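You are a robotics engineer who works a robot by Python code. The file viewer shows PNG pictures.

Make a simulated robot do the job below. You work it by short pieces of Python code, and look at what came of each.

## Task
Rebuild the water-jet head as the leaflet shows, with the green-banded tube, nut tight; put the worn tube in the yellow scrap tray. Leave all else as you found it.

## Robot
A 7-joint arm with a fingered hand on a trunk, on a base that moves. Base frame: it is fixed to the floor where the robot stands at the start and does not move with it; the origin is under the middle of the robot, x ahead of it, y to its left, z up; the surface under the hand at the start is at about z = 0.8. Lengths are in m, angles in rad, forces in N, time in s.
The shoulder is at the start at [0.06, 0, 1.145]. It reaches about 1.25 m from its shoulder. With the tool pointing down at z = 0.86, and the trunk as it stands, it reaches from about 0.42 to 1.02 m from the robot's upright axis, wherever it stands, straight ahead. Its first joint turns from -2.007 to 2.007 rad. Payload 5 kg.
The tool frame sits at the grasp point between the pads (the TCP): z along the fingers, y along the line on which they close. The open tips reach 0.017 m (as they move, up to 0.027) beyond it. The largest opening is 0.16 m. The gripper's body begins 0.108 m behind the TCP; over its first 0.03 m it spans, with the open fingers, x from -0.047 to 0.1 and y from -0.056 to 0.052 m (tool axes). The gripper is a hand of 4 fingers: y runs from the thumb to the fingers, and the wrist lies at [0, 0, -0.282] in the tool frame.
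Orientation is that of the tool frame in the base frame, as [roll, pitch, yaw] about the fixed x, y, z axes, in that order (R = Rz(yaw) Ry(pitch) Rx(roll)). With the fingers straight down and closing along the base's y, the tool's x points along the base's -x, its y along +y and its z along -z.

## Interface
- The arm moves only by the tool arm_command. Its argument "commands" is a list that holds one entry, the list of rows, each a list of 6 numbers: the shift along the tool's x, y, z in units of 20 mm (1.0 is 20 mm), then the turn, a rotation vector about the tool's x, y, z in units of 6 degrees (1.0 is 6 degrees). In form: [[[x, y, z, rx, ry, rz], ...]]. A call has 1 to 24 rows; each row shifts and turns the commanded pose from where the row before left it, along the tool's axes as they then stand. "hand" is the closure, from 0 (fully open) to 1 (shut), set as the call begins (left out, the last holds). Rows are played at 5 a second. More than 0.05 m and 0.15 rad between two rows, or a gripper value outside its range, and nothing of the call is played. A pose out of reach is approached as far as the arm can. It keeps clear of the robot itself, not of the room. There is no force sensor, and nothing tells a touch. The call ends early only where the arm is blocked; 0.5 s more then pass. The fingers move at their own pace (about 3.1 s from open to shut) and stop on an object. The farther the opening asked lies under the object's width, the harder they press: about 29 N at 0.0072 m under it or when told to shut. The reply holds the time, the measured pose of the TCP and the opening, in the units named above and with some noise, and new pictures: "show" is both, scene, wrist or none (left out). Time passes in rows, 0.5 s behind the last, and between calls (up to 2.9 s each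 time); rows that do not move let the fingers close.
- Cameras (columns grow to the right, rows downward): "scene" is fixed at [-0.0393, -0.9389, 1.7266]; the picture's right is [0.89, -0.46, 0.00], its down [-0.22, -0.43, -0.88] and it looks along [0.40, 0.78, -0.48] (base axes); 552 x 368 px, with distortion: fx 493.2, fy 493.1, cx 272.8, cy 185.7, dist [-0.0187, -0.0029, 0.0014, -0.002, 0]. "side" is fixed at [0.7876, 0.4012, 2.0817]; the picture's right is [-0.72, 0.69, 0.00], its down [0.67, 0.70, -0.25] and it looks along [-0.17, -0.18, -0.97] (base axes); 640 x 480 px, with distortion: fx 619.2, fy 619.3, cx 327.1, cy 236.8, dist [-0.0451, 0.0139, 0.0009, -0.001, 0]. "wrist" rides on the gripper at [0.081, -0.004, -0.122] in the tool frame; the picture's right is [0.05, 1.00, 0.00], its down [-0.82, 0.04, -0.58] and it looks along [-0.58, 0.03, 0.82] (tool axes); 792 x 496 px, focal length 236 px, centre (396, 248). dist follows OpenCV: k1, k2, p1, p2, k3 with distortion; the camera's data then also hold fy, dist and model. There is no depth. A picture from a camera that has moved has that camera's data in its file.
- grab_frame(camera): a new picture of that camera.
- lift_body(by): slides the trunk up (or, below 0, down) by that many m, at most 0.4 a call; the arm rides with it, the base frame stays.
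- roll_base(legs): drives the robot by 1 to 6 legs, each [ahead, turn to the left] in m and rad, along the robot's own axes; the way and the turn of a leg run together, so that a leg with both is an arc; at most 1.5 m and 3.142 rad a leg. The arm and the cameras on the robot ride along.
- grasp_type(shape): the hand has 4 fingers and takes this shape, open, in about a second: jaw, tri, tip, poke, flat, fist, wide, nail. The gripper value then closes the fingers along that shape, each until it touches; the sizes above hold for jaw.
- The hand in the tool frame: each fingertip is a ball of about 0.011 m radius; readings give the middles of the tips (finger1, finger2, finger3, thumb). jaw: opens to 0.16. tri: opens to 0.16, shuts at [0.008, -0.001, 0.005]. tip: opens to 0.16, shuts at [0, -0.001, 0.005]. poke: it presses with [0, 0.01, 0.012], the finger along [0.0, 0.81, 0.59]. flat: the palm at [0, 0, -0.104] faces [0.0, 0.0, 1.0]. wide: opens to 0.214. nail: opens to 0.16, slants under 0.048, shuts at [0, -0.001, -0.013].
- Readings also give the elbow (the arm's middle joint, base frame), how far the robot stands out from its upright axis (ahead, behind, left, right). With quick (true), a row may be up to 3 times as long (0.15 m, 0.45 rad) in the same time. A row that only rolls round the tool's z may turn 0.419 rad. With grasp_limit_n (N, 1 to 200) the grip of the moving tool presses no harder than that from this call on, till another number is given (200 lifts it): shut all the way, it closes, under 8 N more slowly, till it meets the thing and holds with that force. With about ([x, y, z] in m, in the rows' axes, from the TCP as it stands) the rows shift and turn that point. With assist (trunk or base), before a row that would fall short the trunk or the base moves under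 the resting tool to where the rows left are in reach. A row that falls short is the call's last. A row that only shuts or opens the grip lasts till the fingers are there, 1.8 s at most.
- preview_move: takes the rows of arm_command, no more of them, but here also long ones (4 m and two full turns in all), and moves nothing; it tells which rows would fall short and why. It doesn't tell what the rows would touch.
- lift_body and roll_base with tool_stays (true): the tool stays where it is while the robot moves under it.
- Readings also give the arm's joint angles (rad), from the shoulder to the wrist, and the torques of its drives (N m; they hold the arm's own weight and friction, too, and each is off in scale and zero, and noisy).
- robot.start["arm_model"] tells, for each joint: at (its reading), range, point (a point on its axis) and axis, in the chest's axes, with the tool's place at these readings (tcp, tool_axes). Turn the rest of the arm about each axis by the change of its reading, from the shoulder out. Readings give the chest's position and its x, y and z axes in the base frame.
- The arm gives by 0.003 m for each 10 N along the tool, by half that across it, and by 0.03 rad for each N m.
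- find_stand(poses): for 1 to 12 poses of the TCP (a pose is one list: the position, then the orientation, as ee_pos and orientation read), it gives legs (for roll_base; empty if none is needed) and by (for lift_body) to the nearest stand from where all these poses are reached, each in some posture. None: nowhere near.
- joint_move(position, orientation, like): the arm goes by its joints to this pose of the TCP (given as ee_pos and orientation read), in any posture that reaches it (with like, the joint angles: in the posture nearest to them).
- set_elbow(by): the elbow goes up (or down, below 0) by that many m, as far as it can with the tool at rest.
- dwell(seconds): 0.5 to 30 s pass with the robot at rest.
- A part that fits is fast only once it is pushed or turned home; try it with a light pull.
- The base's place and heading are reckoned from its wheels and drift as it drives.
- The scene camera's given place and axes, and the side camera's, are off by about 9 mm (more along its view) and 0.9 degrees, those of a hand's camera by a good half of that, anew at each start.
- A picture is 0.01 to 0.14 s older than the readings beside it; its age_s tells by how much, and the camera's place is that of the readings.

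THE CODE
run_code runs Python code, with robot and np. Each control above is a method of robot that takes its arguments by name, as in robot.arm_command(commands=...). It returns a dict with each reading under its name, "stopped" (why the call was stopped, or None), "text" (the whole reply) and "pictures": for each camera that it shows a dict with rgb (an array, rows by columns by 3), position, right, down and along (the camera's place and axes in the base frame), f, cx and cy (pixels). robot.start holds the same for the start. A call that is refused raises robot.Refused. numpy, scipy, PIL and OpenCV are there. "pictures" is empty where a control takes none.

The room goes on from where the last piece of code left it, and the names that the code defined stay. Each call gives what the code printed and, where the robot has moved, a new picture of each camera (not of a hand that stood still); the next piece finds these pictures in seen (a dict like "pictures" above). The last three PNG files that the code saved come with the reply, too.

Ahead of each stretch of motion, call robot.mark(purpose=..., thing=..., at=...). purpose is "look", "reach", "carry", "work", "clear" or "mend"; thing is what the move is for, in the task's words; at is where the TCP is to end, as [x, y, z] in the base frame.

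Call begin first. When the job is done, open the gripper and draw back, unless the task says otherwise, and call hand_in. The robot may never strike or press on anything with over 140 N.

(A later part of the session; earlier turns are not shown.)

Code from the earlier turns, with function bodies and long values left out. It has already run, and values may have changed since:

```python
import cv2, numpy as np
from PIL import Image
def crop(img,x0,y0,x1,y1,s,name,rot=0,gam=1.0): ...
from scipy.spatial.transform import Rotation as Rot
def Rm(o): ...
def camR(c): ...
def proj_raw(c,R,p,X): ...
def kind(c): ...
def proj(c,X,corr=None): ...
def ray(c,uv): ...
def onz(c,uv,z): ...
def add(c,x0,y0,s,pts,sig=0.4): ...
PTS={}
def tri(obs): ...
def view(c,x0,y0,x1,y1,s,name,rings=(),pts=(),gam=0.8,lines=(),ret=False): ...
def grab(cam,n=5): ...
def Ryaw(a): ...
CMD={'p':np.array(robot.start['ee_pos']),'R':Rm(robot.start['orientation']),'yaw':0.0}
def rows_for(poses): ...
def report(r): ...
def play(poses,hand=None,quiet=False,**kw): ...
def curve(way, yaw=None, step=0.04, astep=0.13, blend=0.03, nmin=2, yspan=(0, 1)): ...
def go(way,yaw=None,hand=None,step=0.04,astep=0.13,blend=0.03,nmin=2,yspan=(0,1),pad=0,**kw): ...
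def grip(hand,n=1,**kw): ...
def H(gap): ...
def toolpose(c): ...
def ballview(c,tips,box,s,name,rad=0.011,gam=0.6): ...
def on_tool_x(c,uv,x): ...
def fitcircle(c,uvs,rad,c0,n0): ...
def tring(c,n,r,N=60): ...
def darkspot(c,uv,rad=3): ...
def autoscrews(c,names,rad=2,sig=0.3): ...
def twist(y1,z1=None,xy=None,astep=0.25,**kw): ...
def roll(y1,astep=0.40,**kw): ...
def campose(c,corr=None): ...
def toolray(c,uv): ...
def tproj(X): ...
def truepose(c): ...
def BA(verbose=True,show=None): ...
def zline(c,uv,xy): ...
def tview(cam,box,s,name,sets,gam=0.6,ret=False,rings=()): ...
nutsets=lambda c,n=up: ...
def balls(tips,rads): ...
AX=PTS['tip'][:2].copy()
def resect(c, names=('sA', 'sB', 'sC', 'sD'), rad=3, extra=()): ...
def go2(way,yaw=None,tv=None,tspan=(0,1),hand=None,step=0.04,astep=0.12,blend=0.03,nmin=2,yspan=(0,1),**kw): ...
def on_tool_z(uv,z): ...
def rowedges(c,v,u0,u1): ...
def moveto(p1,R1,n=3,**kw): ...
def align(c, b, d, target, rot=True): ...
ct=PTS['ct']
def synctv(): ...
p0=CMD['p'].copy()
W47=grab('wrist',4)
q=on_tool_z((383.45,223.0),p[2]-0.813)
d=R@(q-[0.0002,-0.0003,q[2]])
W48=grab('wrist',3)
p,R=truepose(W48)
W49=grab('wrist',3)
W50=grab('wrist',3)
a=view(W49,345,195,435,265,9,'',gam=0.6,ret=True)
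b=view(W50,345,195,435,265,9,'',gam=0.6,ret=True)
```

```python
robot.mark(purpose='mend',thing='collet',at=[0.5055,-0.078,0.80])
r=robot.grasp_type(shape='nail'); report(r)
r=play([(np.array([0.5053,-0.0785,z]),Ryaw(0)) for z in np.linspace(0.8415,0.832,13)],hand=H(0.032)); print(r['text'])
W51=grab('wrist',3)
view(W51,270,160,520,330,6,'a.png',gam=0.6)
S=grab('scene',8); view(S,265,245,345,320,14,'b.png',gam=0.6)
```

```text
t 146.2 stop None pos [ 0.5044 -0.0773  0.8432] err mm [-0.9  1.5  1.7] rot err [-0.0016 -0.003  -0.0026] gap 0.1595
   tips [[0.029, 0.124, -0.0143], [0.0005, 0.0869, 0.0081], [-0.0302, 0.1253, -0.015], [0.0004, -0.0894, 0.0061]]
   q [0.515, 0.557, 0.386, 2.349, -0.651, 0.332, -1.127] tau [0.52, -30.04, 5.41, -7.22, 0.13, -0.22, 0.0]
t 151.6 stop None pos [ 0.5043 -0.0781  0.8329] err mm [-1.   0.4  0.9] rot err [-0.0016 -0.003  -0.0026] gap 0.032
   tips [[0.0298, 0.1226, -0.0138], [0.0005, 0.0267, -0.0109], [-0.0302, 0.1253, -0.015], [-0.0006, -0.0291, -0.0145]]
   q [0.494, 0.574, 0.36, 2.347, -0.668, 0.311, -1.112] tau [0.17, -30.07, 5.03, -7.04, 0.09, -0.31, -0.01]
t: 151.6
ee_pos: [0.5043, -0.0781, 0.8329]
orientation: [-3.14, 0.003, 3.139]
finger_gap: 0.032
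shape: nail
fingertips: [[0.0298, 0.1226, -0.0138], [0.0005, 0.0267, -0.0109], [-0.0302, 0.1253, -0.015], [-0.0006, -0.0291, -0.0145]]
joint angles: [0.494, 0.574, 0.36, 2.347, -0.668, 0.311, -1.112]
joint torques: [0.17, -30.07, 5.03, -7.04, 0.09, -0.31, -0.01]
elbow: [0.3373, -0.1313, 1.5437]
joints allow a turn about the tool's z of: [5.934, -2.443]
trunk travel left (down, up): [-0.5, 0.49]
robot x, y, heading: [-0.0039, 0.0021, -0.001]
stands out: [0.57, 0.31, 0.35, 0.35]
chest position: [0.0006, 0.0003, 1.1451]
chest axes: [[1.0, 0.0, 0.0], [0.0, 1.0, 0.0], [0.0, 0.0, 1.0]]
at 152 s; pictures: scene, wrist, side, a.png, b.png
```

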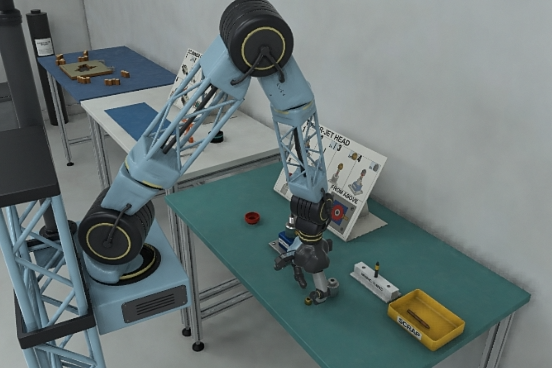

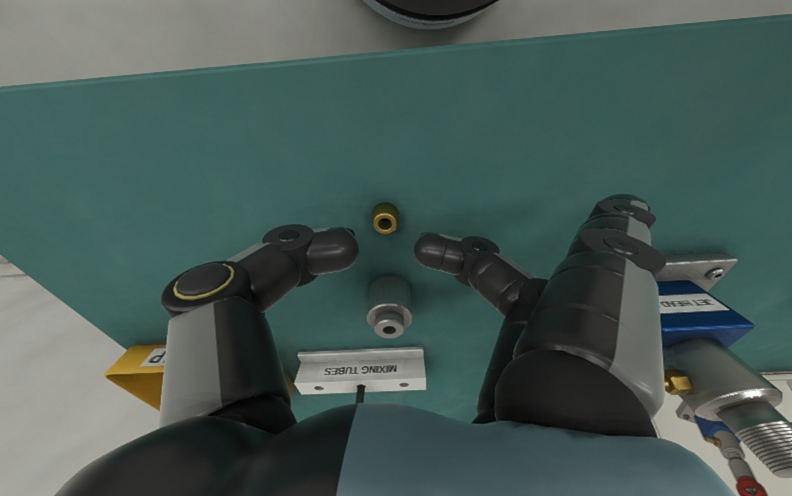

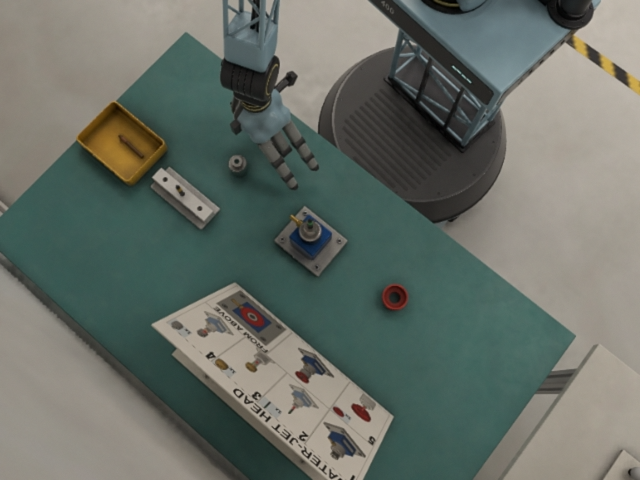

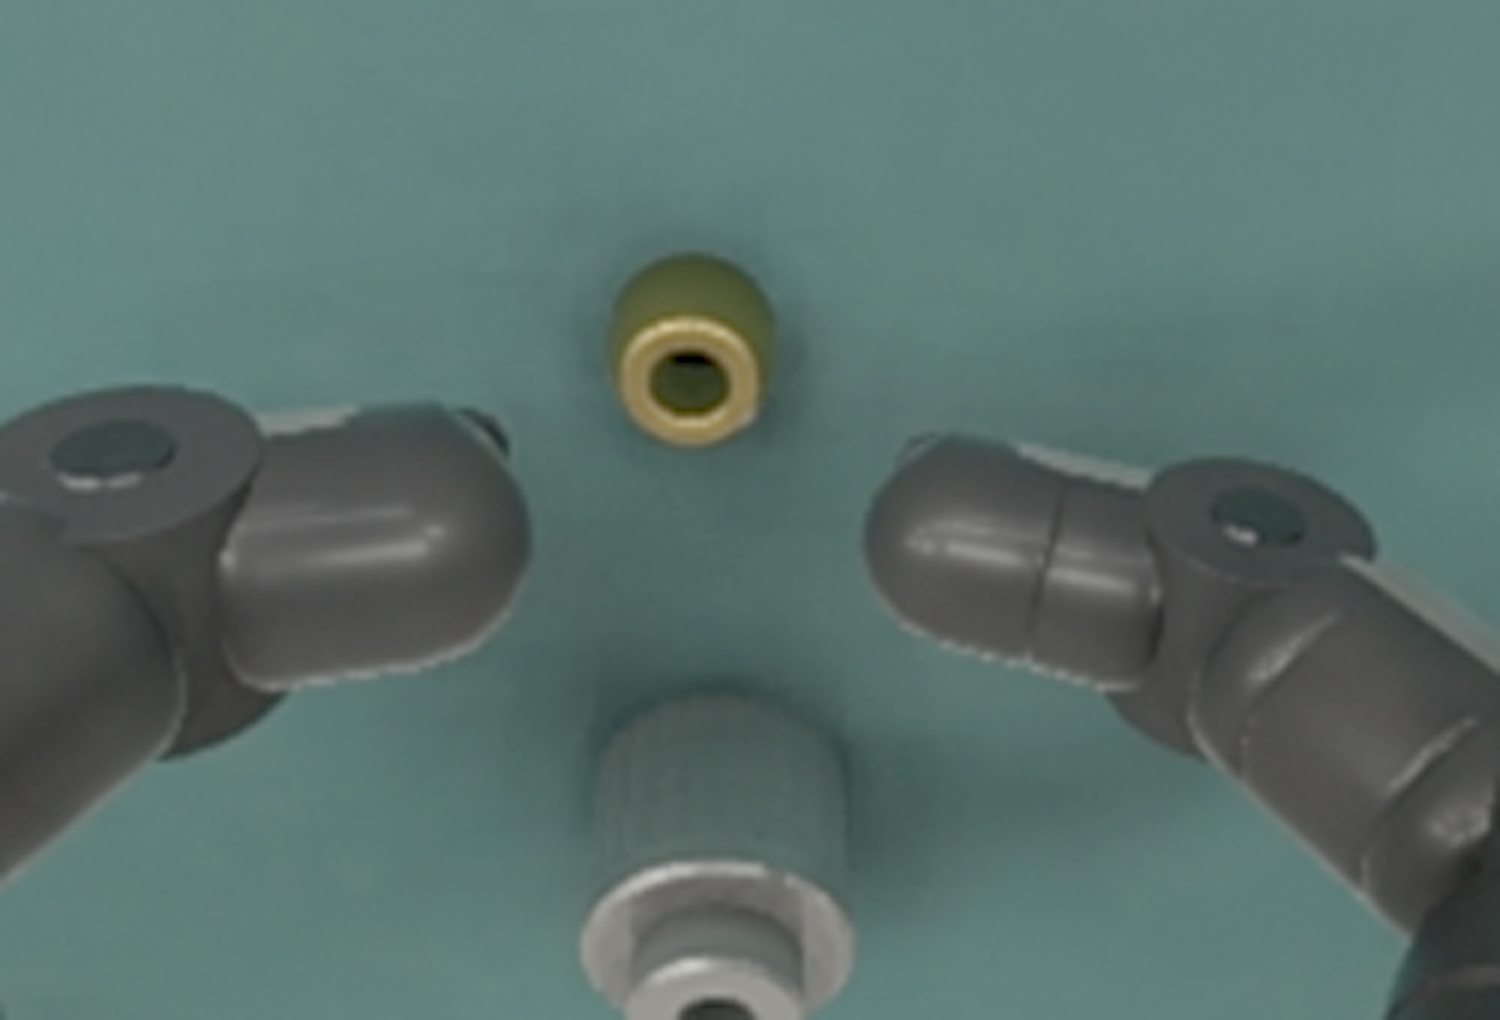

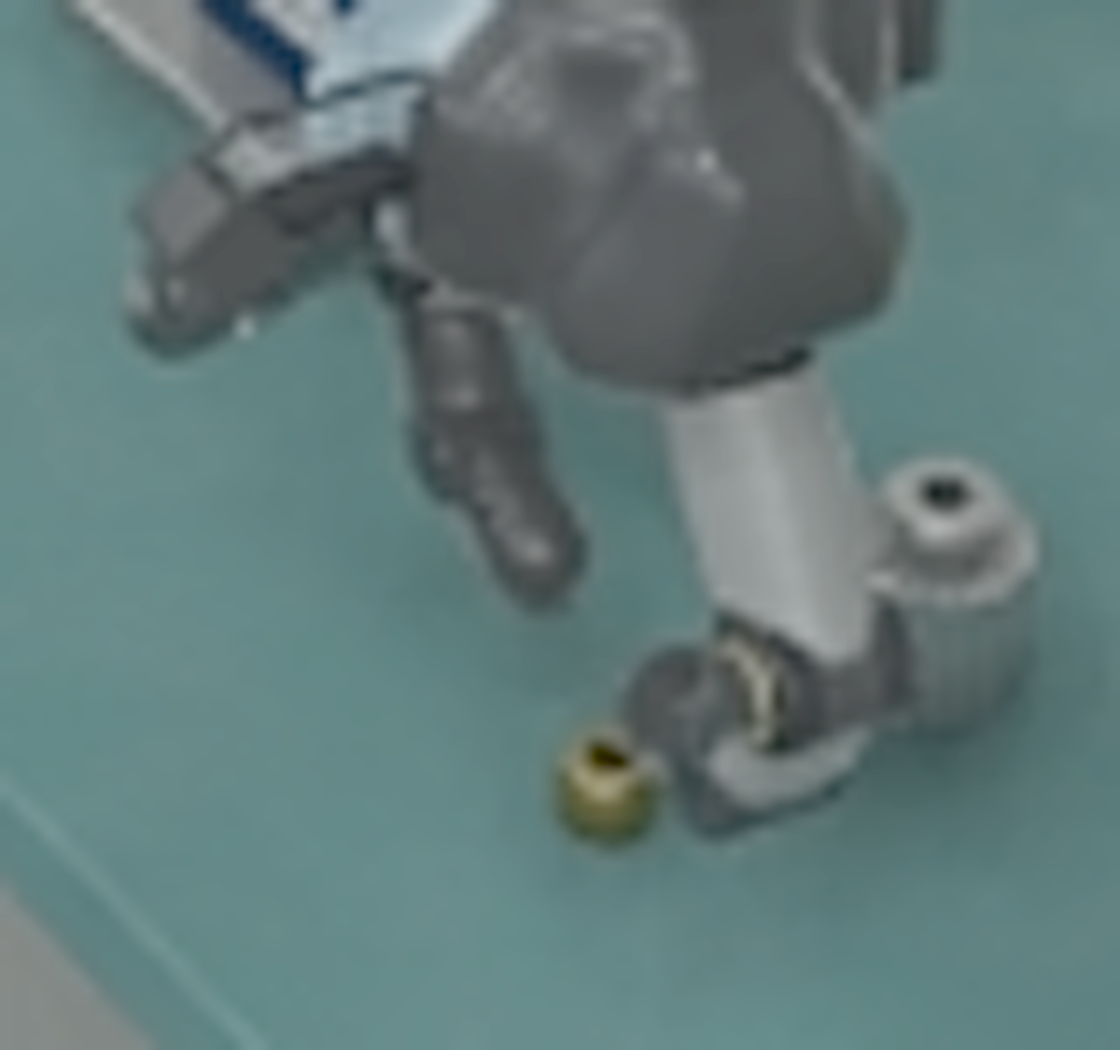

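```python
p,R=truepose(W51); q=on_tool_z((385.0,223.5),p[2]-0.813); print(p,q)
d=R@(q-[0.0,-0.0008,q[2]]); d[2]=0
r=go([np.r_[(CMD['p']+d)[:2],0.8035]],step=0.008)
W52=grab('wrist',3); p,R=truepose(W52); print(p)
view(W52,320,200,460,300,9,'a.png',gam=0.6)
```

```text
[ 0.5055476  -0.0777336   0.83332827] [ 0.00038919 -0.00209402  0.02032827]
t 153.1 stop None pos [ 0.5067 -0.0791  0.8039] err mm [1.8 0.7 0.4] rot err [ 0.0026 -0.004  -0.0006] gap 0.032
   tips [[0.0298, 0.1226, -0.0138], [0.0005, 0.0267, -0.0109], [-0.0302, 0.1253, -0.015], [-0.0006, -0.0291, -0.0145]]
   q [0.426, 0.63, 0.279, 2.34, -0.717, 0.246, -1.065] tau [0.82, -31.91, 5.14, -5.88, 0.23, -0.12, -0.05]
[ 0.50573615 -0.07903592  0.80476148]
at 153 s; pictures: scene, wrist, side, a.png
```

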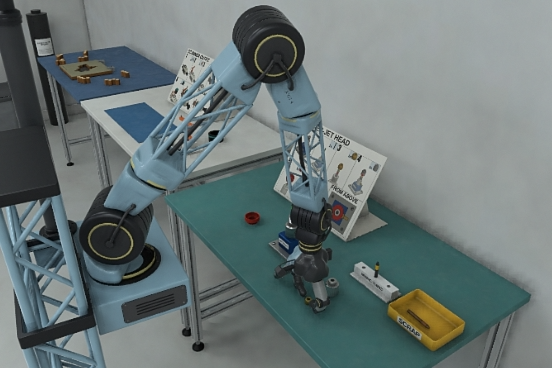

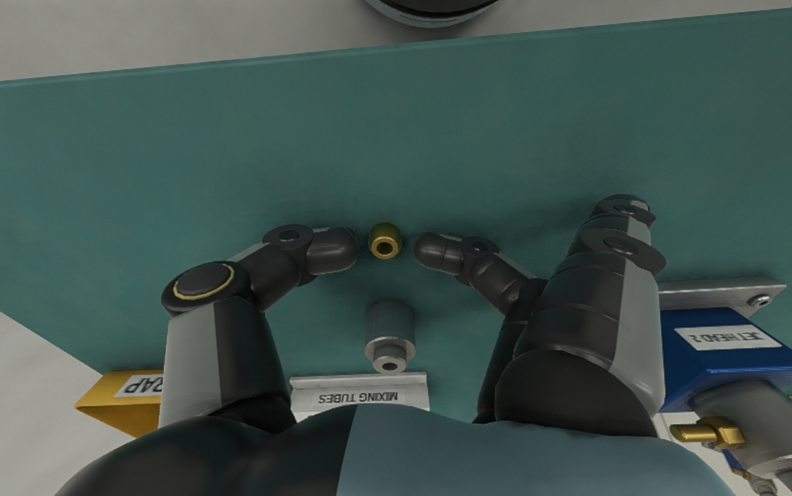

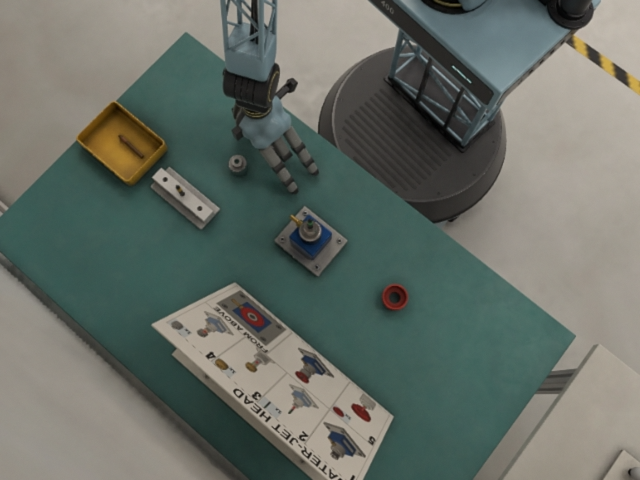

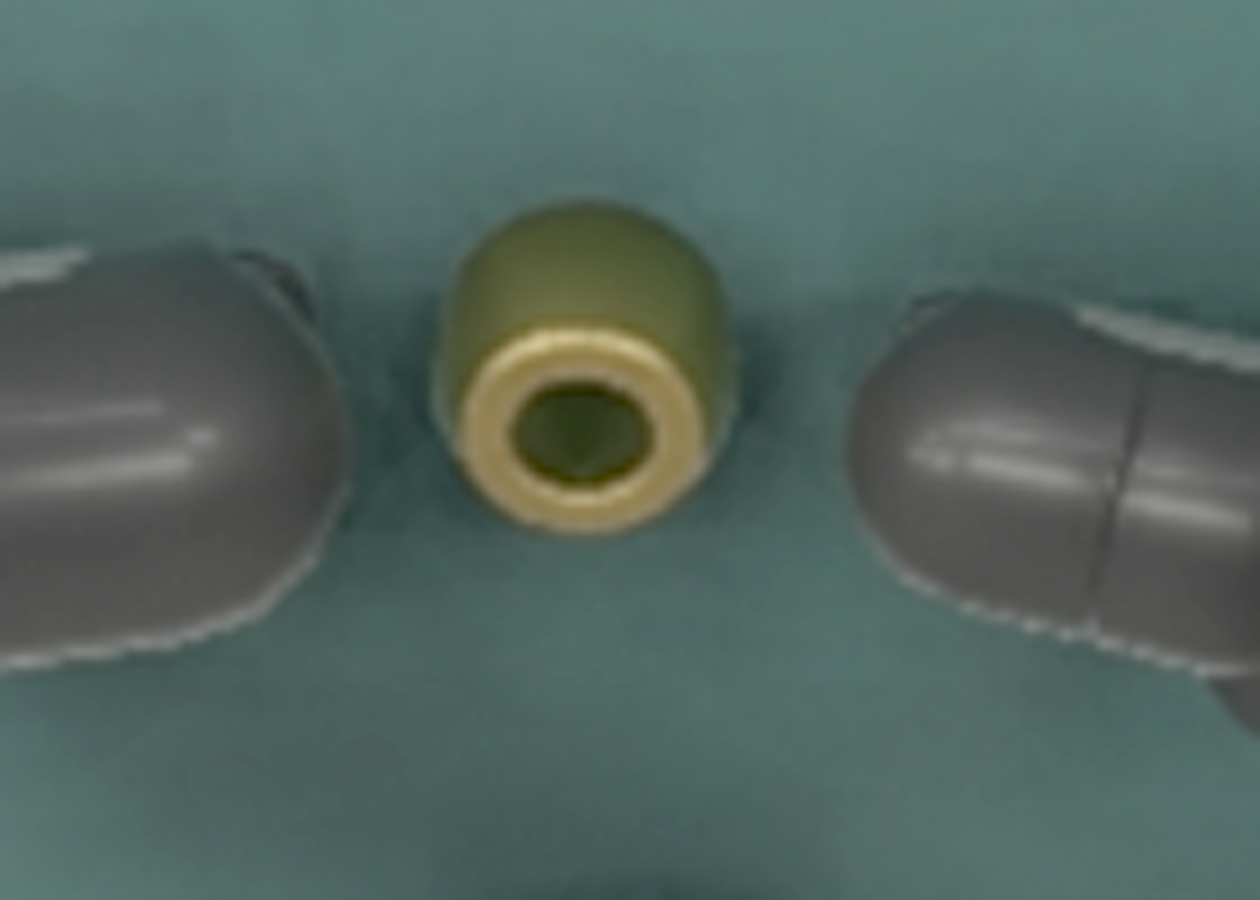

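```python
r=go([CMD['p']+[-0.0003,-0.0005,-0.0042]],step=0.003)
r=grip(1.0,1,grasp_limit_n=5)
W53=grab('wrist',3); p,R=truepose(W53); print(p)
view(W53,320,200,460,300,9,'a.png',gam=0.6)
```

```text
t 153.8 stop None pos [ 0.5057 -0.0803  0.7988] err mm [ 1.1 -0.  -0.5] rot err [ 0.0006 -0.004  -0.0006] gap 0.0318
   tips [[0.0298, 0.1226, -0.0138], [0.0007, 0.0253, -0.0111], [-0.0302, 0.1253, -0.015], [-0.0006, -0.0291, -0.0145]]
   q [0.417, 0.639, 0.265, 2.339, -0.724, 0.236, -1.059] tau [1.06, -32.27, 4.77, -5.65, 0.22, -0.17, -0.04]
t 155.3 stop None pos [ 0.506  -0.0775  0.8004] err mm [1.4 2.8 1.1] rot err [ 0.0046 -0.002  -0.0006] gap 0.0148
   tips [[0.0297, 0.1172, -0.0084], [0.0006, 0.0159, -0.012], [-0.0298, 0.118, -0.0077], [-0.0003, -0.023, -0.0133]]
   q [0.426, 0.639, 0.276, 2.339, -0.721, 0.237, -1.066] tau [0.93, -29.99, 1.89, -6.09, -0.03, 0.41, 0.0]
[ 0.50514494 -0.07802222  0.80032283]
at 155 s; pictures: scene, wrist, side, a.png
```

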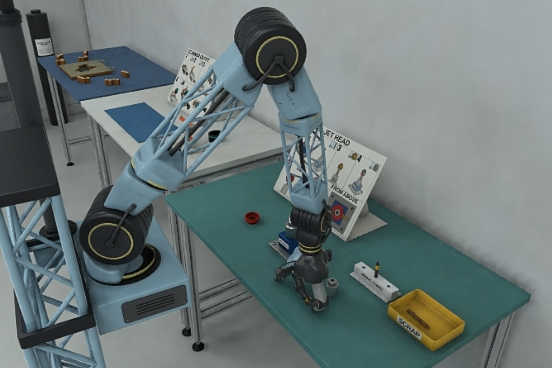

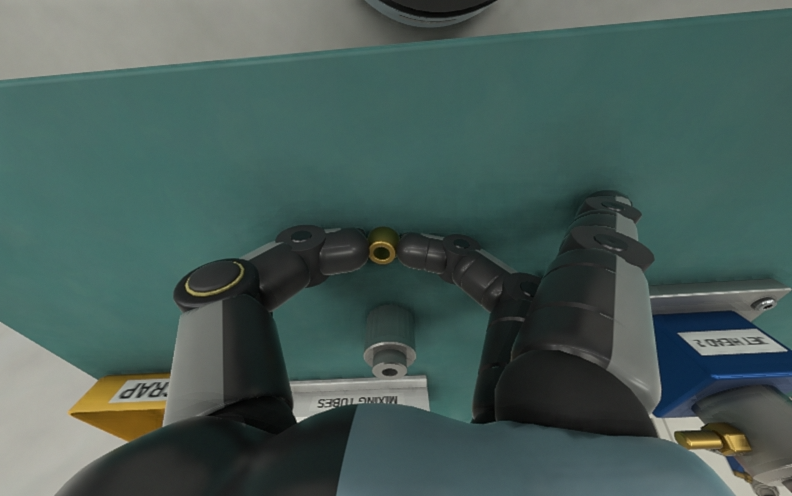

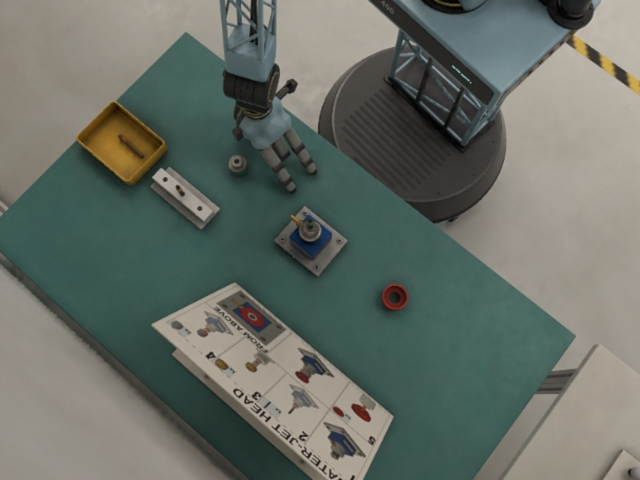

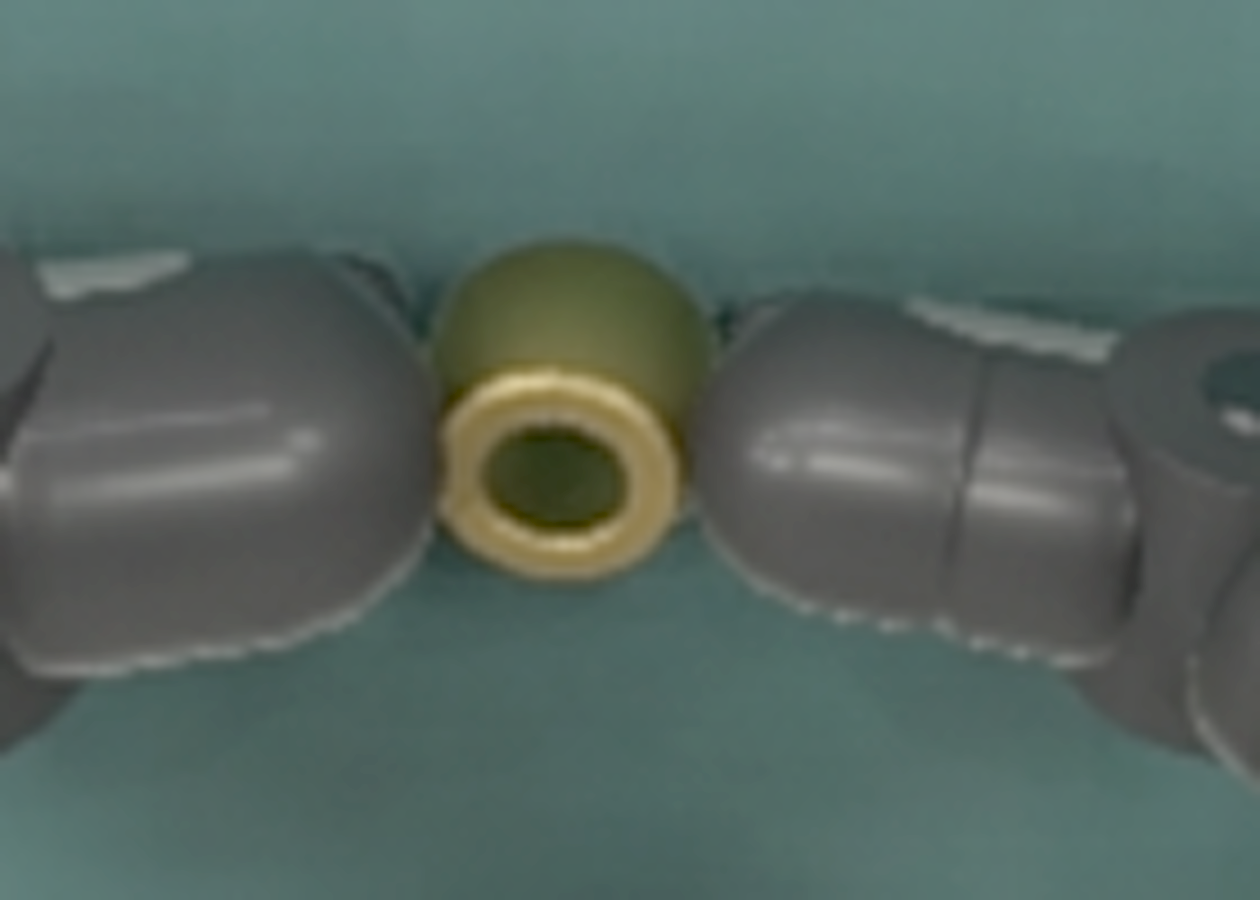

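```python
r=play([(CMD['p']+[0,0.0008,0.0008],Ryaw(0))]*6,hand=1.0,grasp_limit_n=12)
W54=grab('wrist',3); p,R=truepose(W54); print(p)
view(W54,340,210,430,280,14,'a.png',gam=0.5)
```

```text
t 156.7 stop None pos [ 0.5052 -0.077   0.8026] err mm [0.6 2.5 2.5] rot err [ 0.0236 -0.006  -0.0005] gap 0.0126
   tips [[0.0296, 0.11, -0.0046], [0.0004, 0.0145, -0.0127], [-0.0292, 0.11, -0.0033], [0.0002, -0.0209, -0.0143]]
   q [0.463, 0.639, 0.309, 2.339, -0.707, 0.243, -1.089] tau [2.83, -29.0, 0.92, -5.98, -0.17, 0.87, -0.05]
[ 0.50626816 -0.07536873  0.80222409]
at 157 s; pictures: scene, wrist, side, a.png
```

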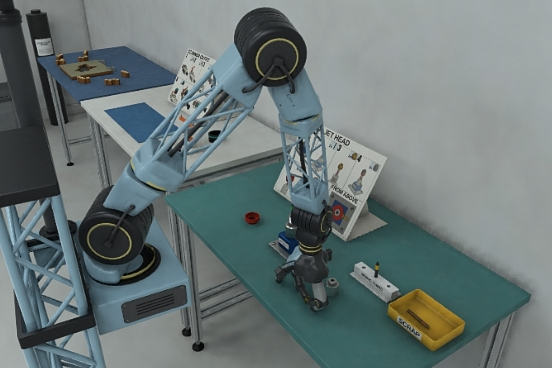

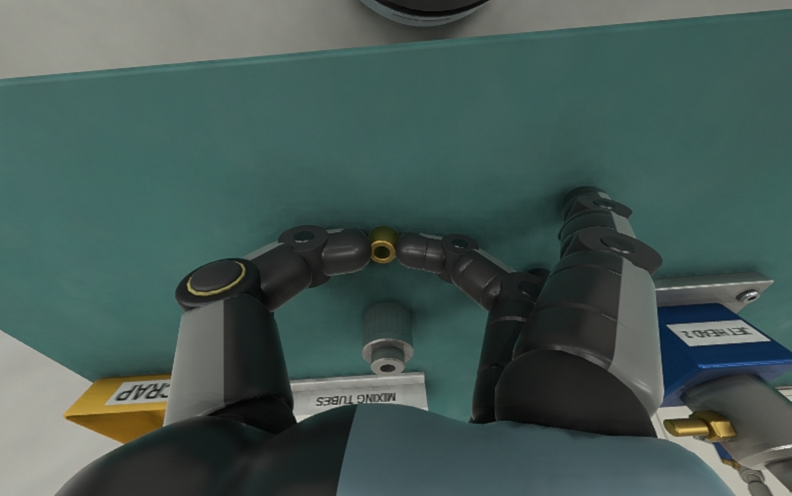

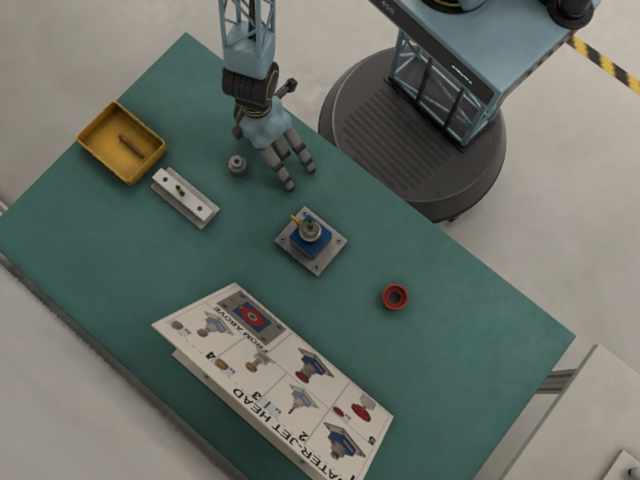

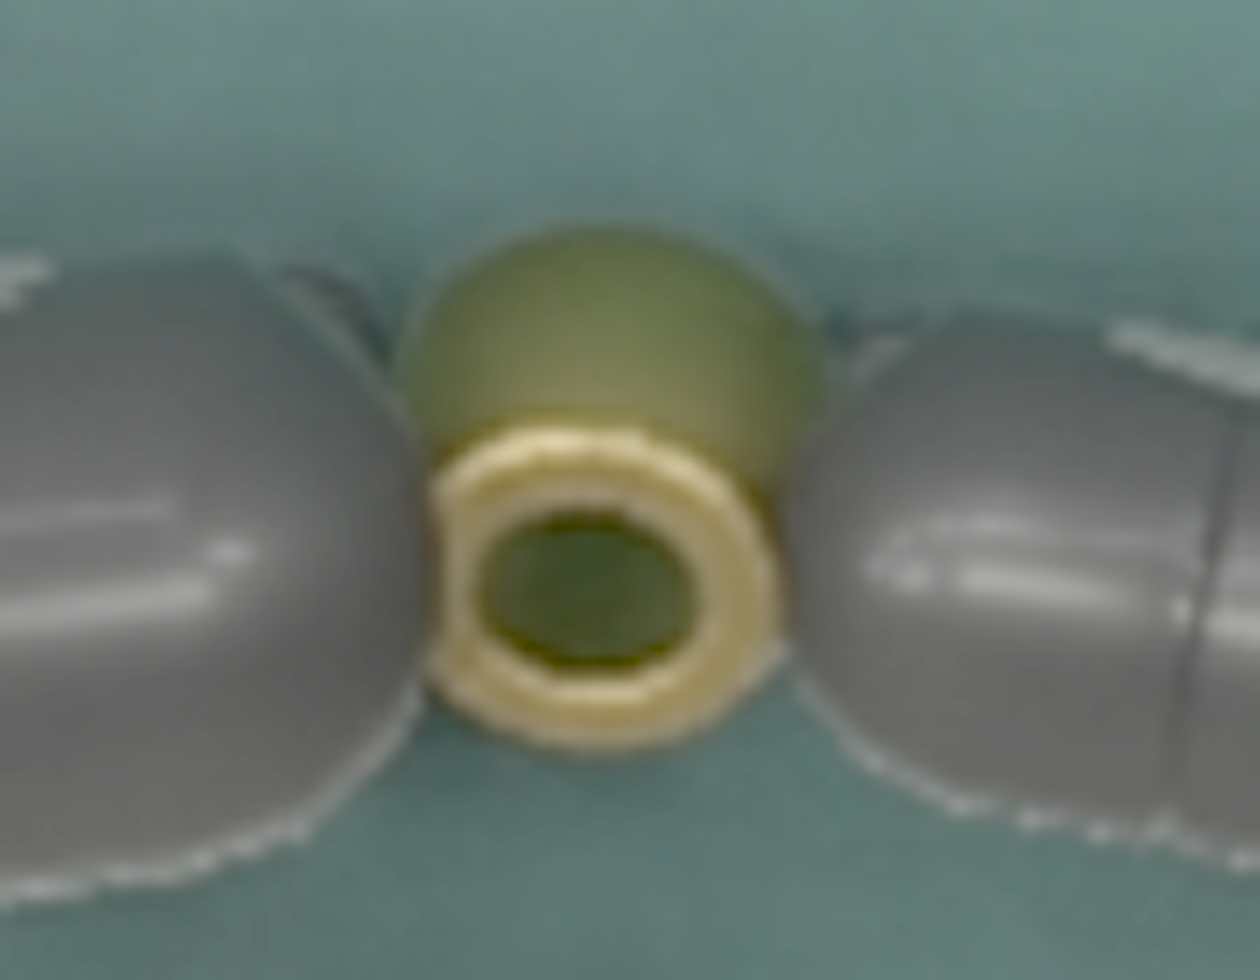

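```python
r=play([(CMD['p']+[0,0,dz],Ryaw(0)) for dz in (0.005,0.010)])
W55=grab('wrist',3); p,R=truepose(W55); print(p)
view(W55,340,205,430,275,14,'a.png',gam=0.5)
```

```text
t 157.8 stop None pos [ 0.5058 -0.0783  0.8108] err mm [1.2 1.2 0.7] rot err [ 0.0086 -0.     -0.0016] gap 0.012
   tips [[0.0299, 0.0982, 0.0027], [0.0004, 0.0145, -0.0127], [-0.0298, 0.1012, 0.0021], [0.0002, -0.0209, -0.0143]]
   q [0.459, 0.62, 0.314, 2.34, -0.7, 0.269, -1.087] tau [0.38, -30.14, 4.14, -5.85, 0.11, -0.03, -0.02]
[ 0.50430914 -0.07807295  0.810335  ]
at 158 s; pictures: scene, wrist, side, a.png
```

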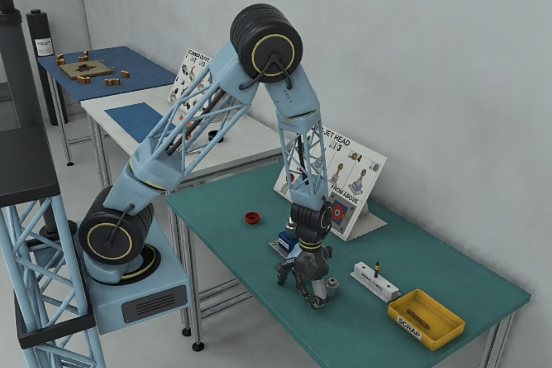

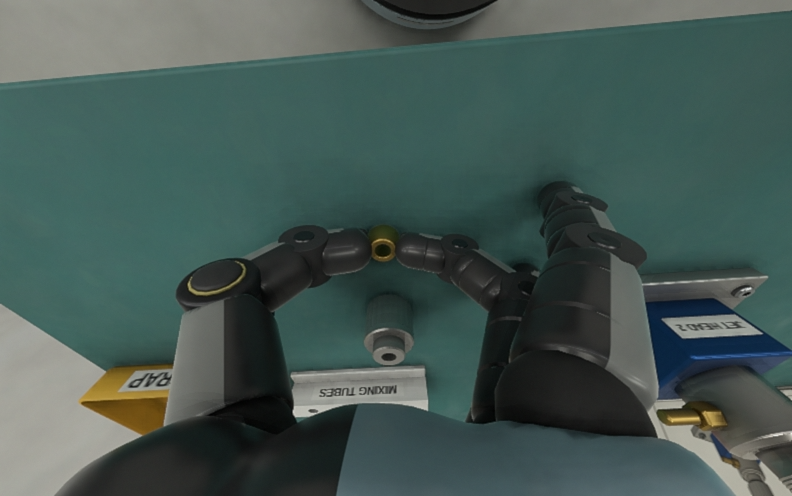

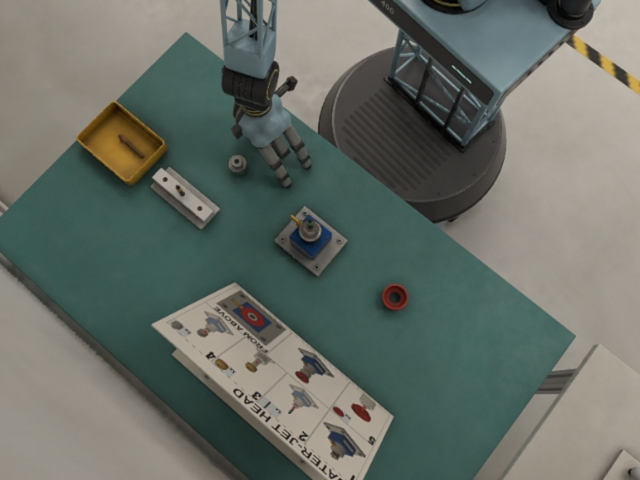

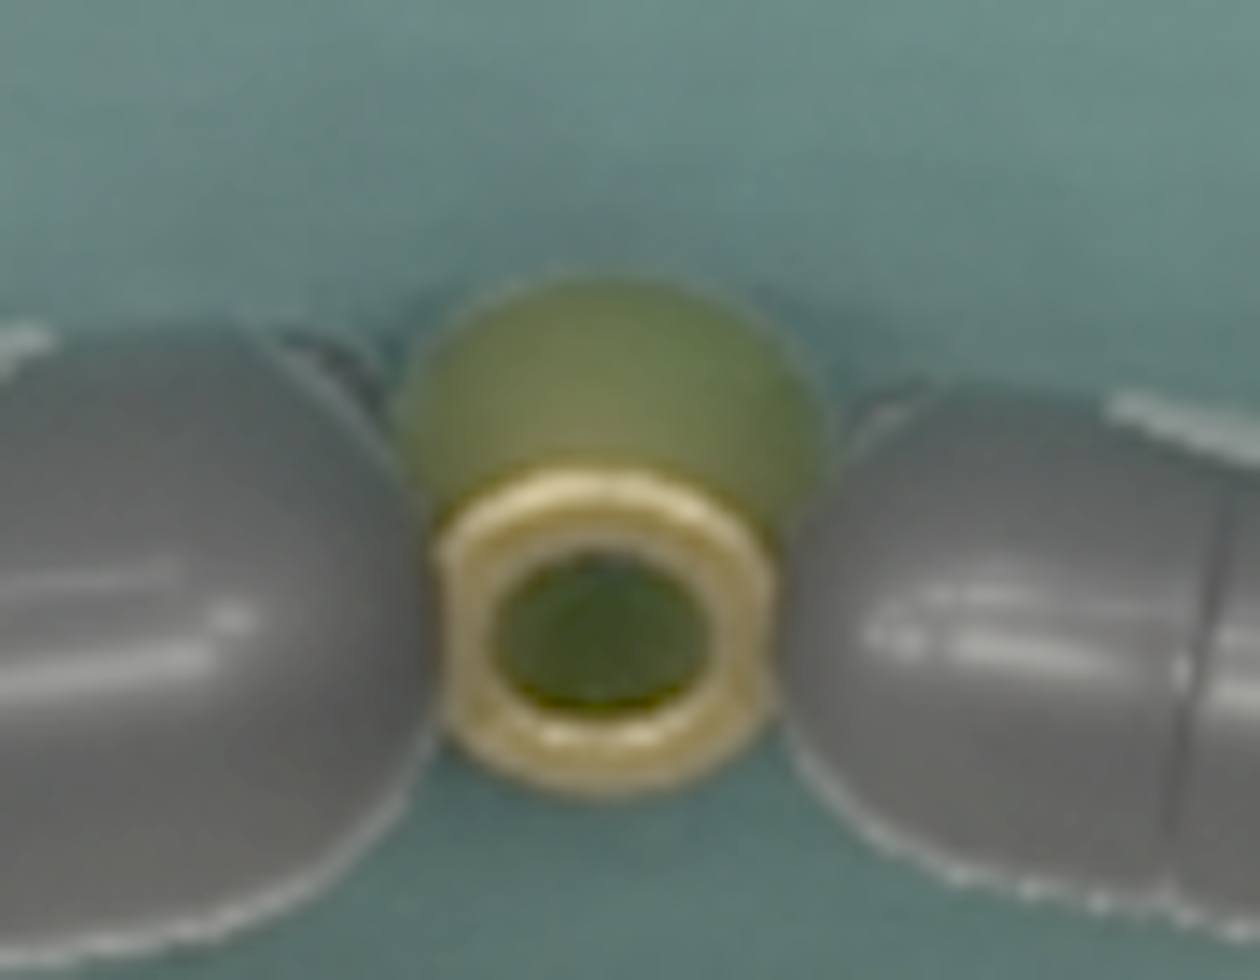

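```python
W55b=grab('wrist',3)
r=robot.dwell(seconds=2.0); report(r)
W56=grab('wrist',3)
a=view(W55b,360,215,410,270,14,'',gam=0.5,ret=True); b=view(W56,360,215,410,270,14,'',gam=0.5,ret=True)
Image.fromarray(np.hstack([a,b])).save('a.png')
def shift(c1,c2,box):
    x0,y0,x1,y1=box; f=lambda c:(lambda g:(g-g.mean())/g.std())((c['rgb'][y0:y1,x0:x1].astype(np.float32)@np.array([1,0.3,-1.3],np.float32)))
    M=np.eye(2,3,dtype=np.float32); cc,M=cv2.findTransformECC(f(c1),f(c2),M,cv2.MOTION_TRANSLATION,(3,100,1e-6),None,1); return np.round(M[:,2],2),round(cc,3)
box=(370,235,398,265)
print(shift(W55,W55b,box),shift(W55b,W56,box))
```

```text
t 159.8 stop None pos [ 0.5058 -0.0782  0.8109] err mm [1.2 1.3 0.8] rot err [ 0.0106 -0.     -0.0016] gap 0.012
   tips [[0.0304, 0.0962, 0.0031], [0.0004, 0.0145, -0.0127], [-0.03, 0.0992, 0.0032], [0.0002, -0.0209, -0.0143]]
   q [0.463, 0.62, 0.318, 2.339, -0.698, 0.271, -1.091] tau [1.19, -30.49, 3.34, -6.14, -0.01, 0.19, -0.04]
(array([ 0.01, -0.  ], dtype=float32), 0.999) (array([-0.03,  0.  ], dtype=float32), 0.999)
at 160 s; pictures: scene, wrist, side, a.png
```

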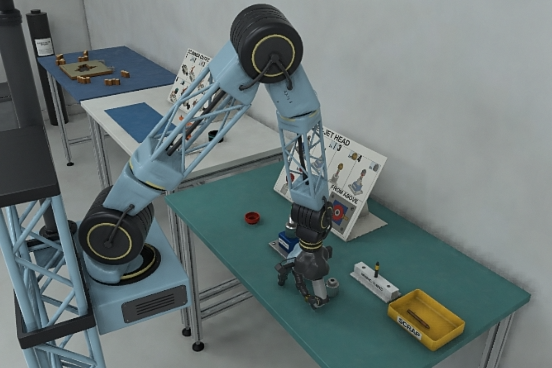

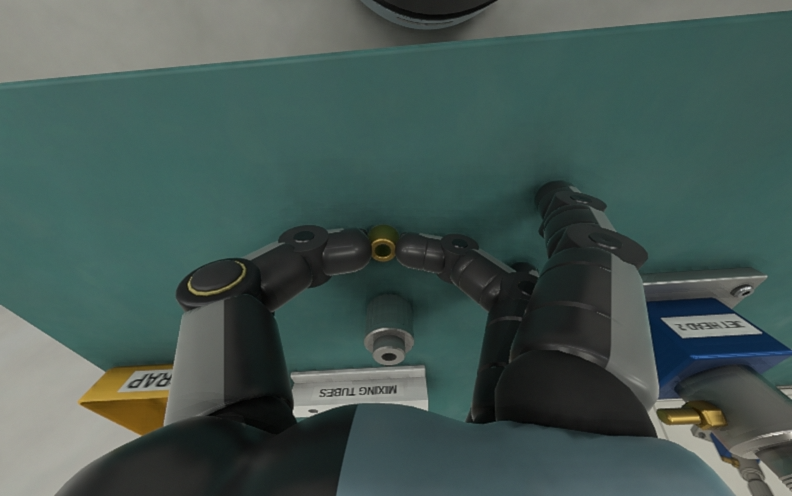

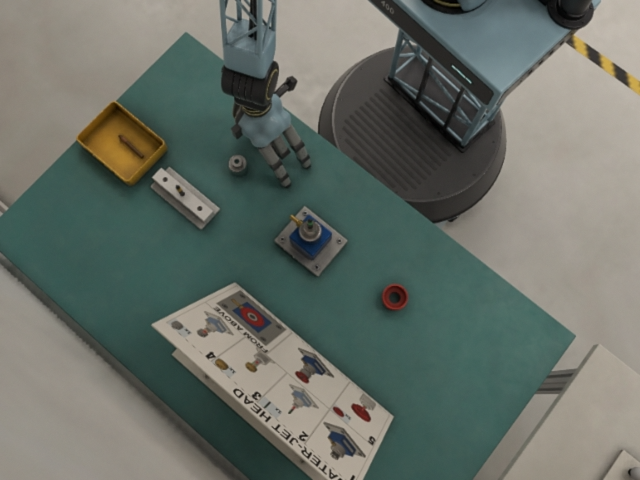

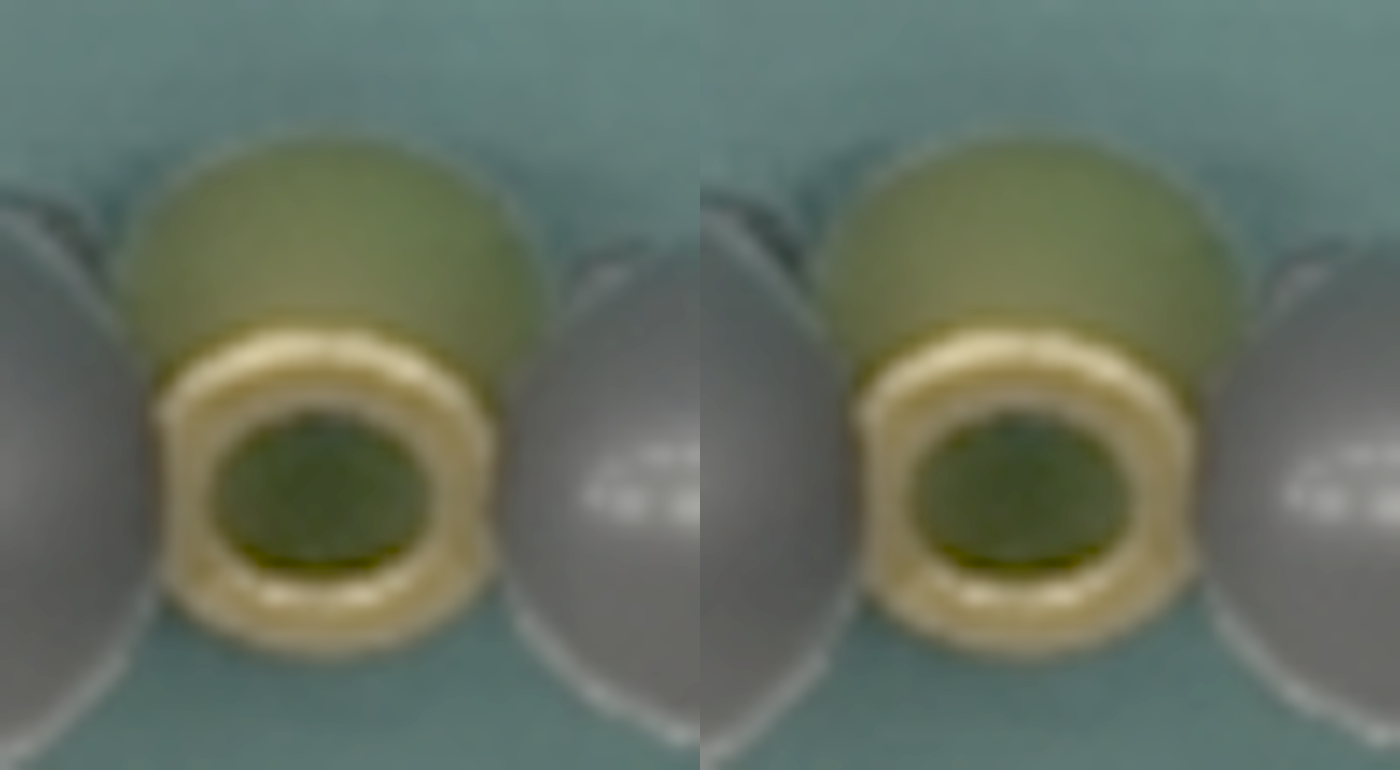

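```python
ctop=on_tool_z((383.0,250.3),-0.0105); print(ctop)
cb=ctop+[0,0,0.014]
AX=PTS['tip'][:2].copy()
robot.mark(purpose='carry',thing='collet',at=[*AX,0.94])
tgt=np.r_[AX+[cb[0],-cb[1]]-[0.0008,0.0003],0.985]; print(tgt)
r=go([[0.507,-0.07,1.01],[tgt[0],tgt[1],1.02],tgt],step=0.03,blend=0.08)
W57=grab('wrist',4); p,R=resect(W57,('sA','sB','sC','sD')); print(shift(W56,W57,(372,240,394,262)))
align(W57,cb,np.array([0,0,1.]),PTS['tip'])
view(W57,345,185,425,275,12,'a.png',[(*PTS['tip'],0.0022),(*AX,0.96,0.0047)],gam=0.6)
S=grab('scene',8); view(S,272,180,315,240,18,'b.png')
```

```text
[-0.00048577 -0.00235262 -0.0105    ]
[0.58283192 0.15525653 0.985     ]
t 163.6 stop None pos [0.5837 0.1574 0.9834] err mm [ 0.9  2.1 -1.6] rot err [ 0.0004  0.001  -0.0006] gap 0.0118
   tips [[0.0295, 0.0951, 0.0041], [0.0004, 0.0145, -0.0127], [-0.0298, 0.0974, 0.0036], [0.0002, -0.0209, -0.0143]]
   q [0.291, 0.459, 0.702, 2.086, -0.435, 0.745, -0.883] tau [1.13, -29.09, 8.67, -12.22, 0.25, -0.24, -0.05]
resect rms px 0.05 TCP [0.5837 0.1571 0.9836] tilt [ 0.0003 -0.0003] cmd [0.5828 0.1553 0.985 ]
(array([ 0.15, -0.4 ], dtype=float32), 0.975)
now at [0.5842 0.1547 0.9802] off mm [0.11 1.53 7.44] lean deg [ 0.02 -0.02]
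at 164 s; pictures: scene, wrist, side, a.png, b.png
```

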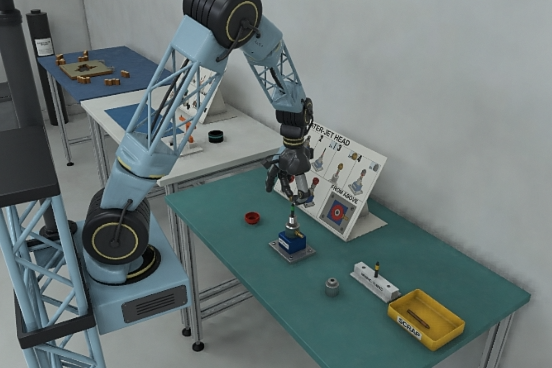

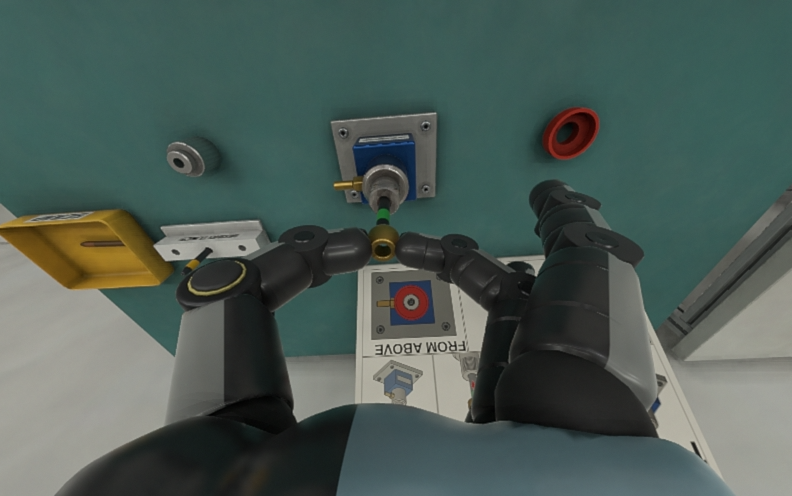

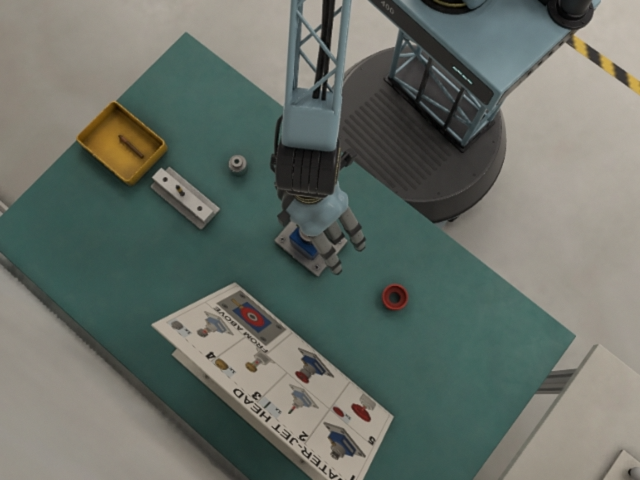

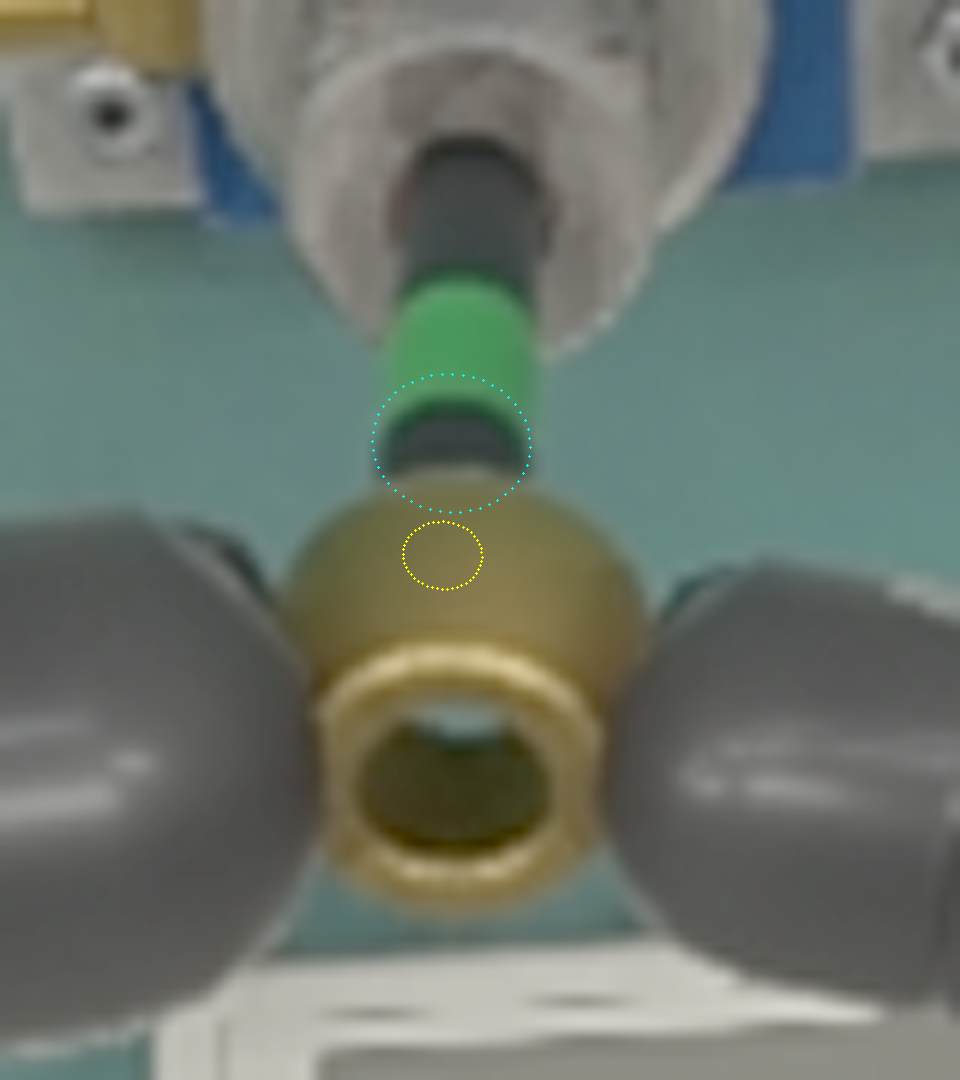

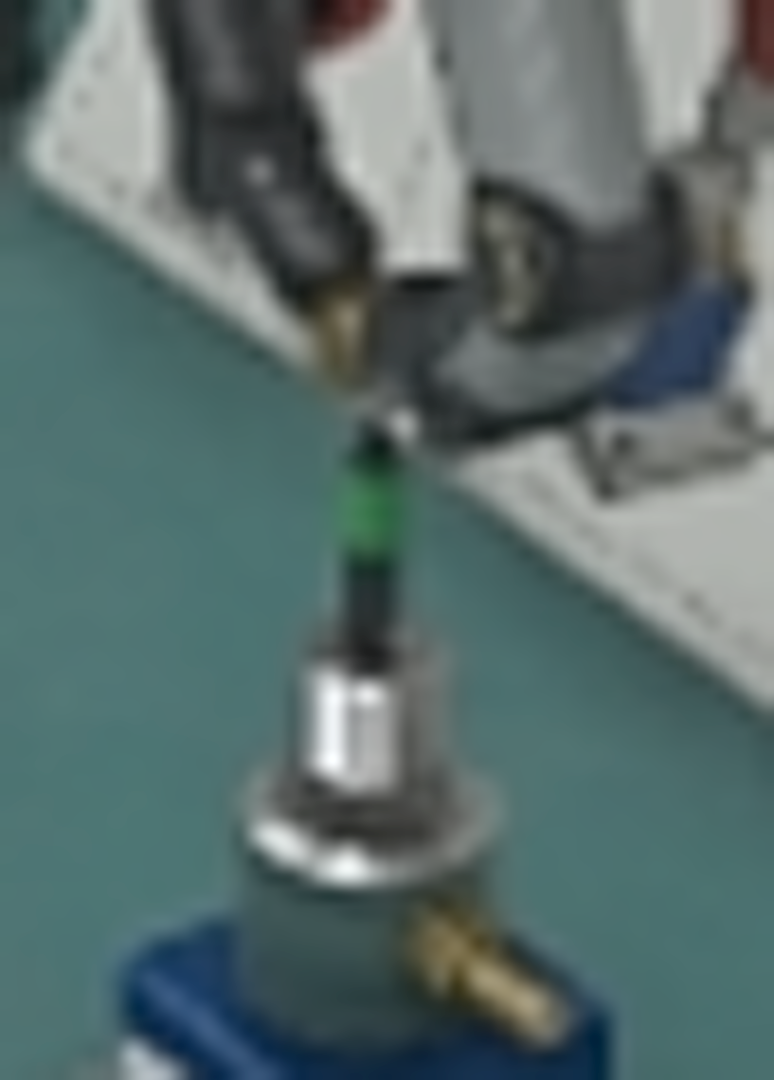

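```python
robot.mark(purpose='work',thing='collet',at=[*AX,0.93])
p0=CMD['p']+[-0.0001,-0.0013,0]
r=play([(p0+[0,0,-dz],Ryaw(0)) for dz in (0.002,0.005,0.008,0.011,0.014,0.017,0.021,0.025)])
W58=grab('wrist',4); p,R=resect(W58,('sA','sB','sC'))
align(W58,cb,np.array([0,0,1.]),PTS['tip'])
view(W58,345,195,425,280,12,'a.png',[(*PTS['tip'],0.0022)],gam=0.6)
```

```text
t 165.5 stop None pos [0.5841 0.1544 0.96  ] err mm [1.4 0.4 0. ] rot err [ 0.0004  0.001  -0.0006] gap 0.0118
   tips [[0.0295, 0.0951, 0.0041], [0.0004, 0.0145, -0.0127], [-0.0298, 0.0974, 0.0036], [0.0002, -0.0209, -0.0143]]
   q [0.269, 0.492, 0.67, 2.096, -0.469, 0.703, -0.859] tau [0.65, -30.36, 8.49, -12.06, 0.19, -0.22, 0.0]
resect rms px 0.05 TCP [0.5842 0.1549 0.9604] tilt [ 0.0015 -0.0003] cmd [0.5827 0.154  0.96  ]
now at [0.5847 0.1525 0.9569] off mm [  0.59  -0.66 -15.81] lean deg [ 0.09 -0.02]
at 165 s; pictures: scene, wrist, side, a.png
```

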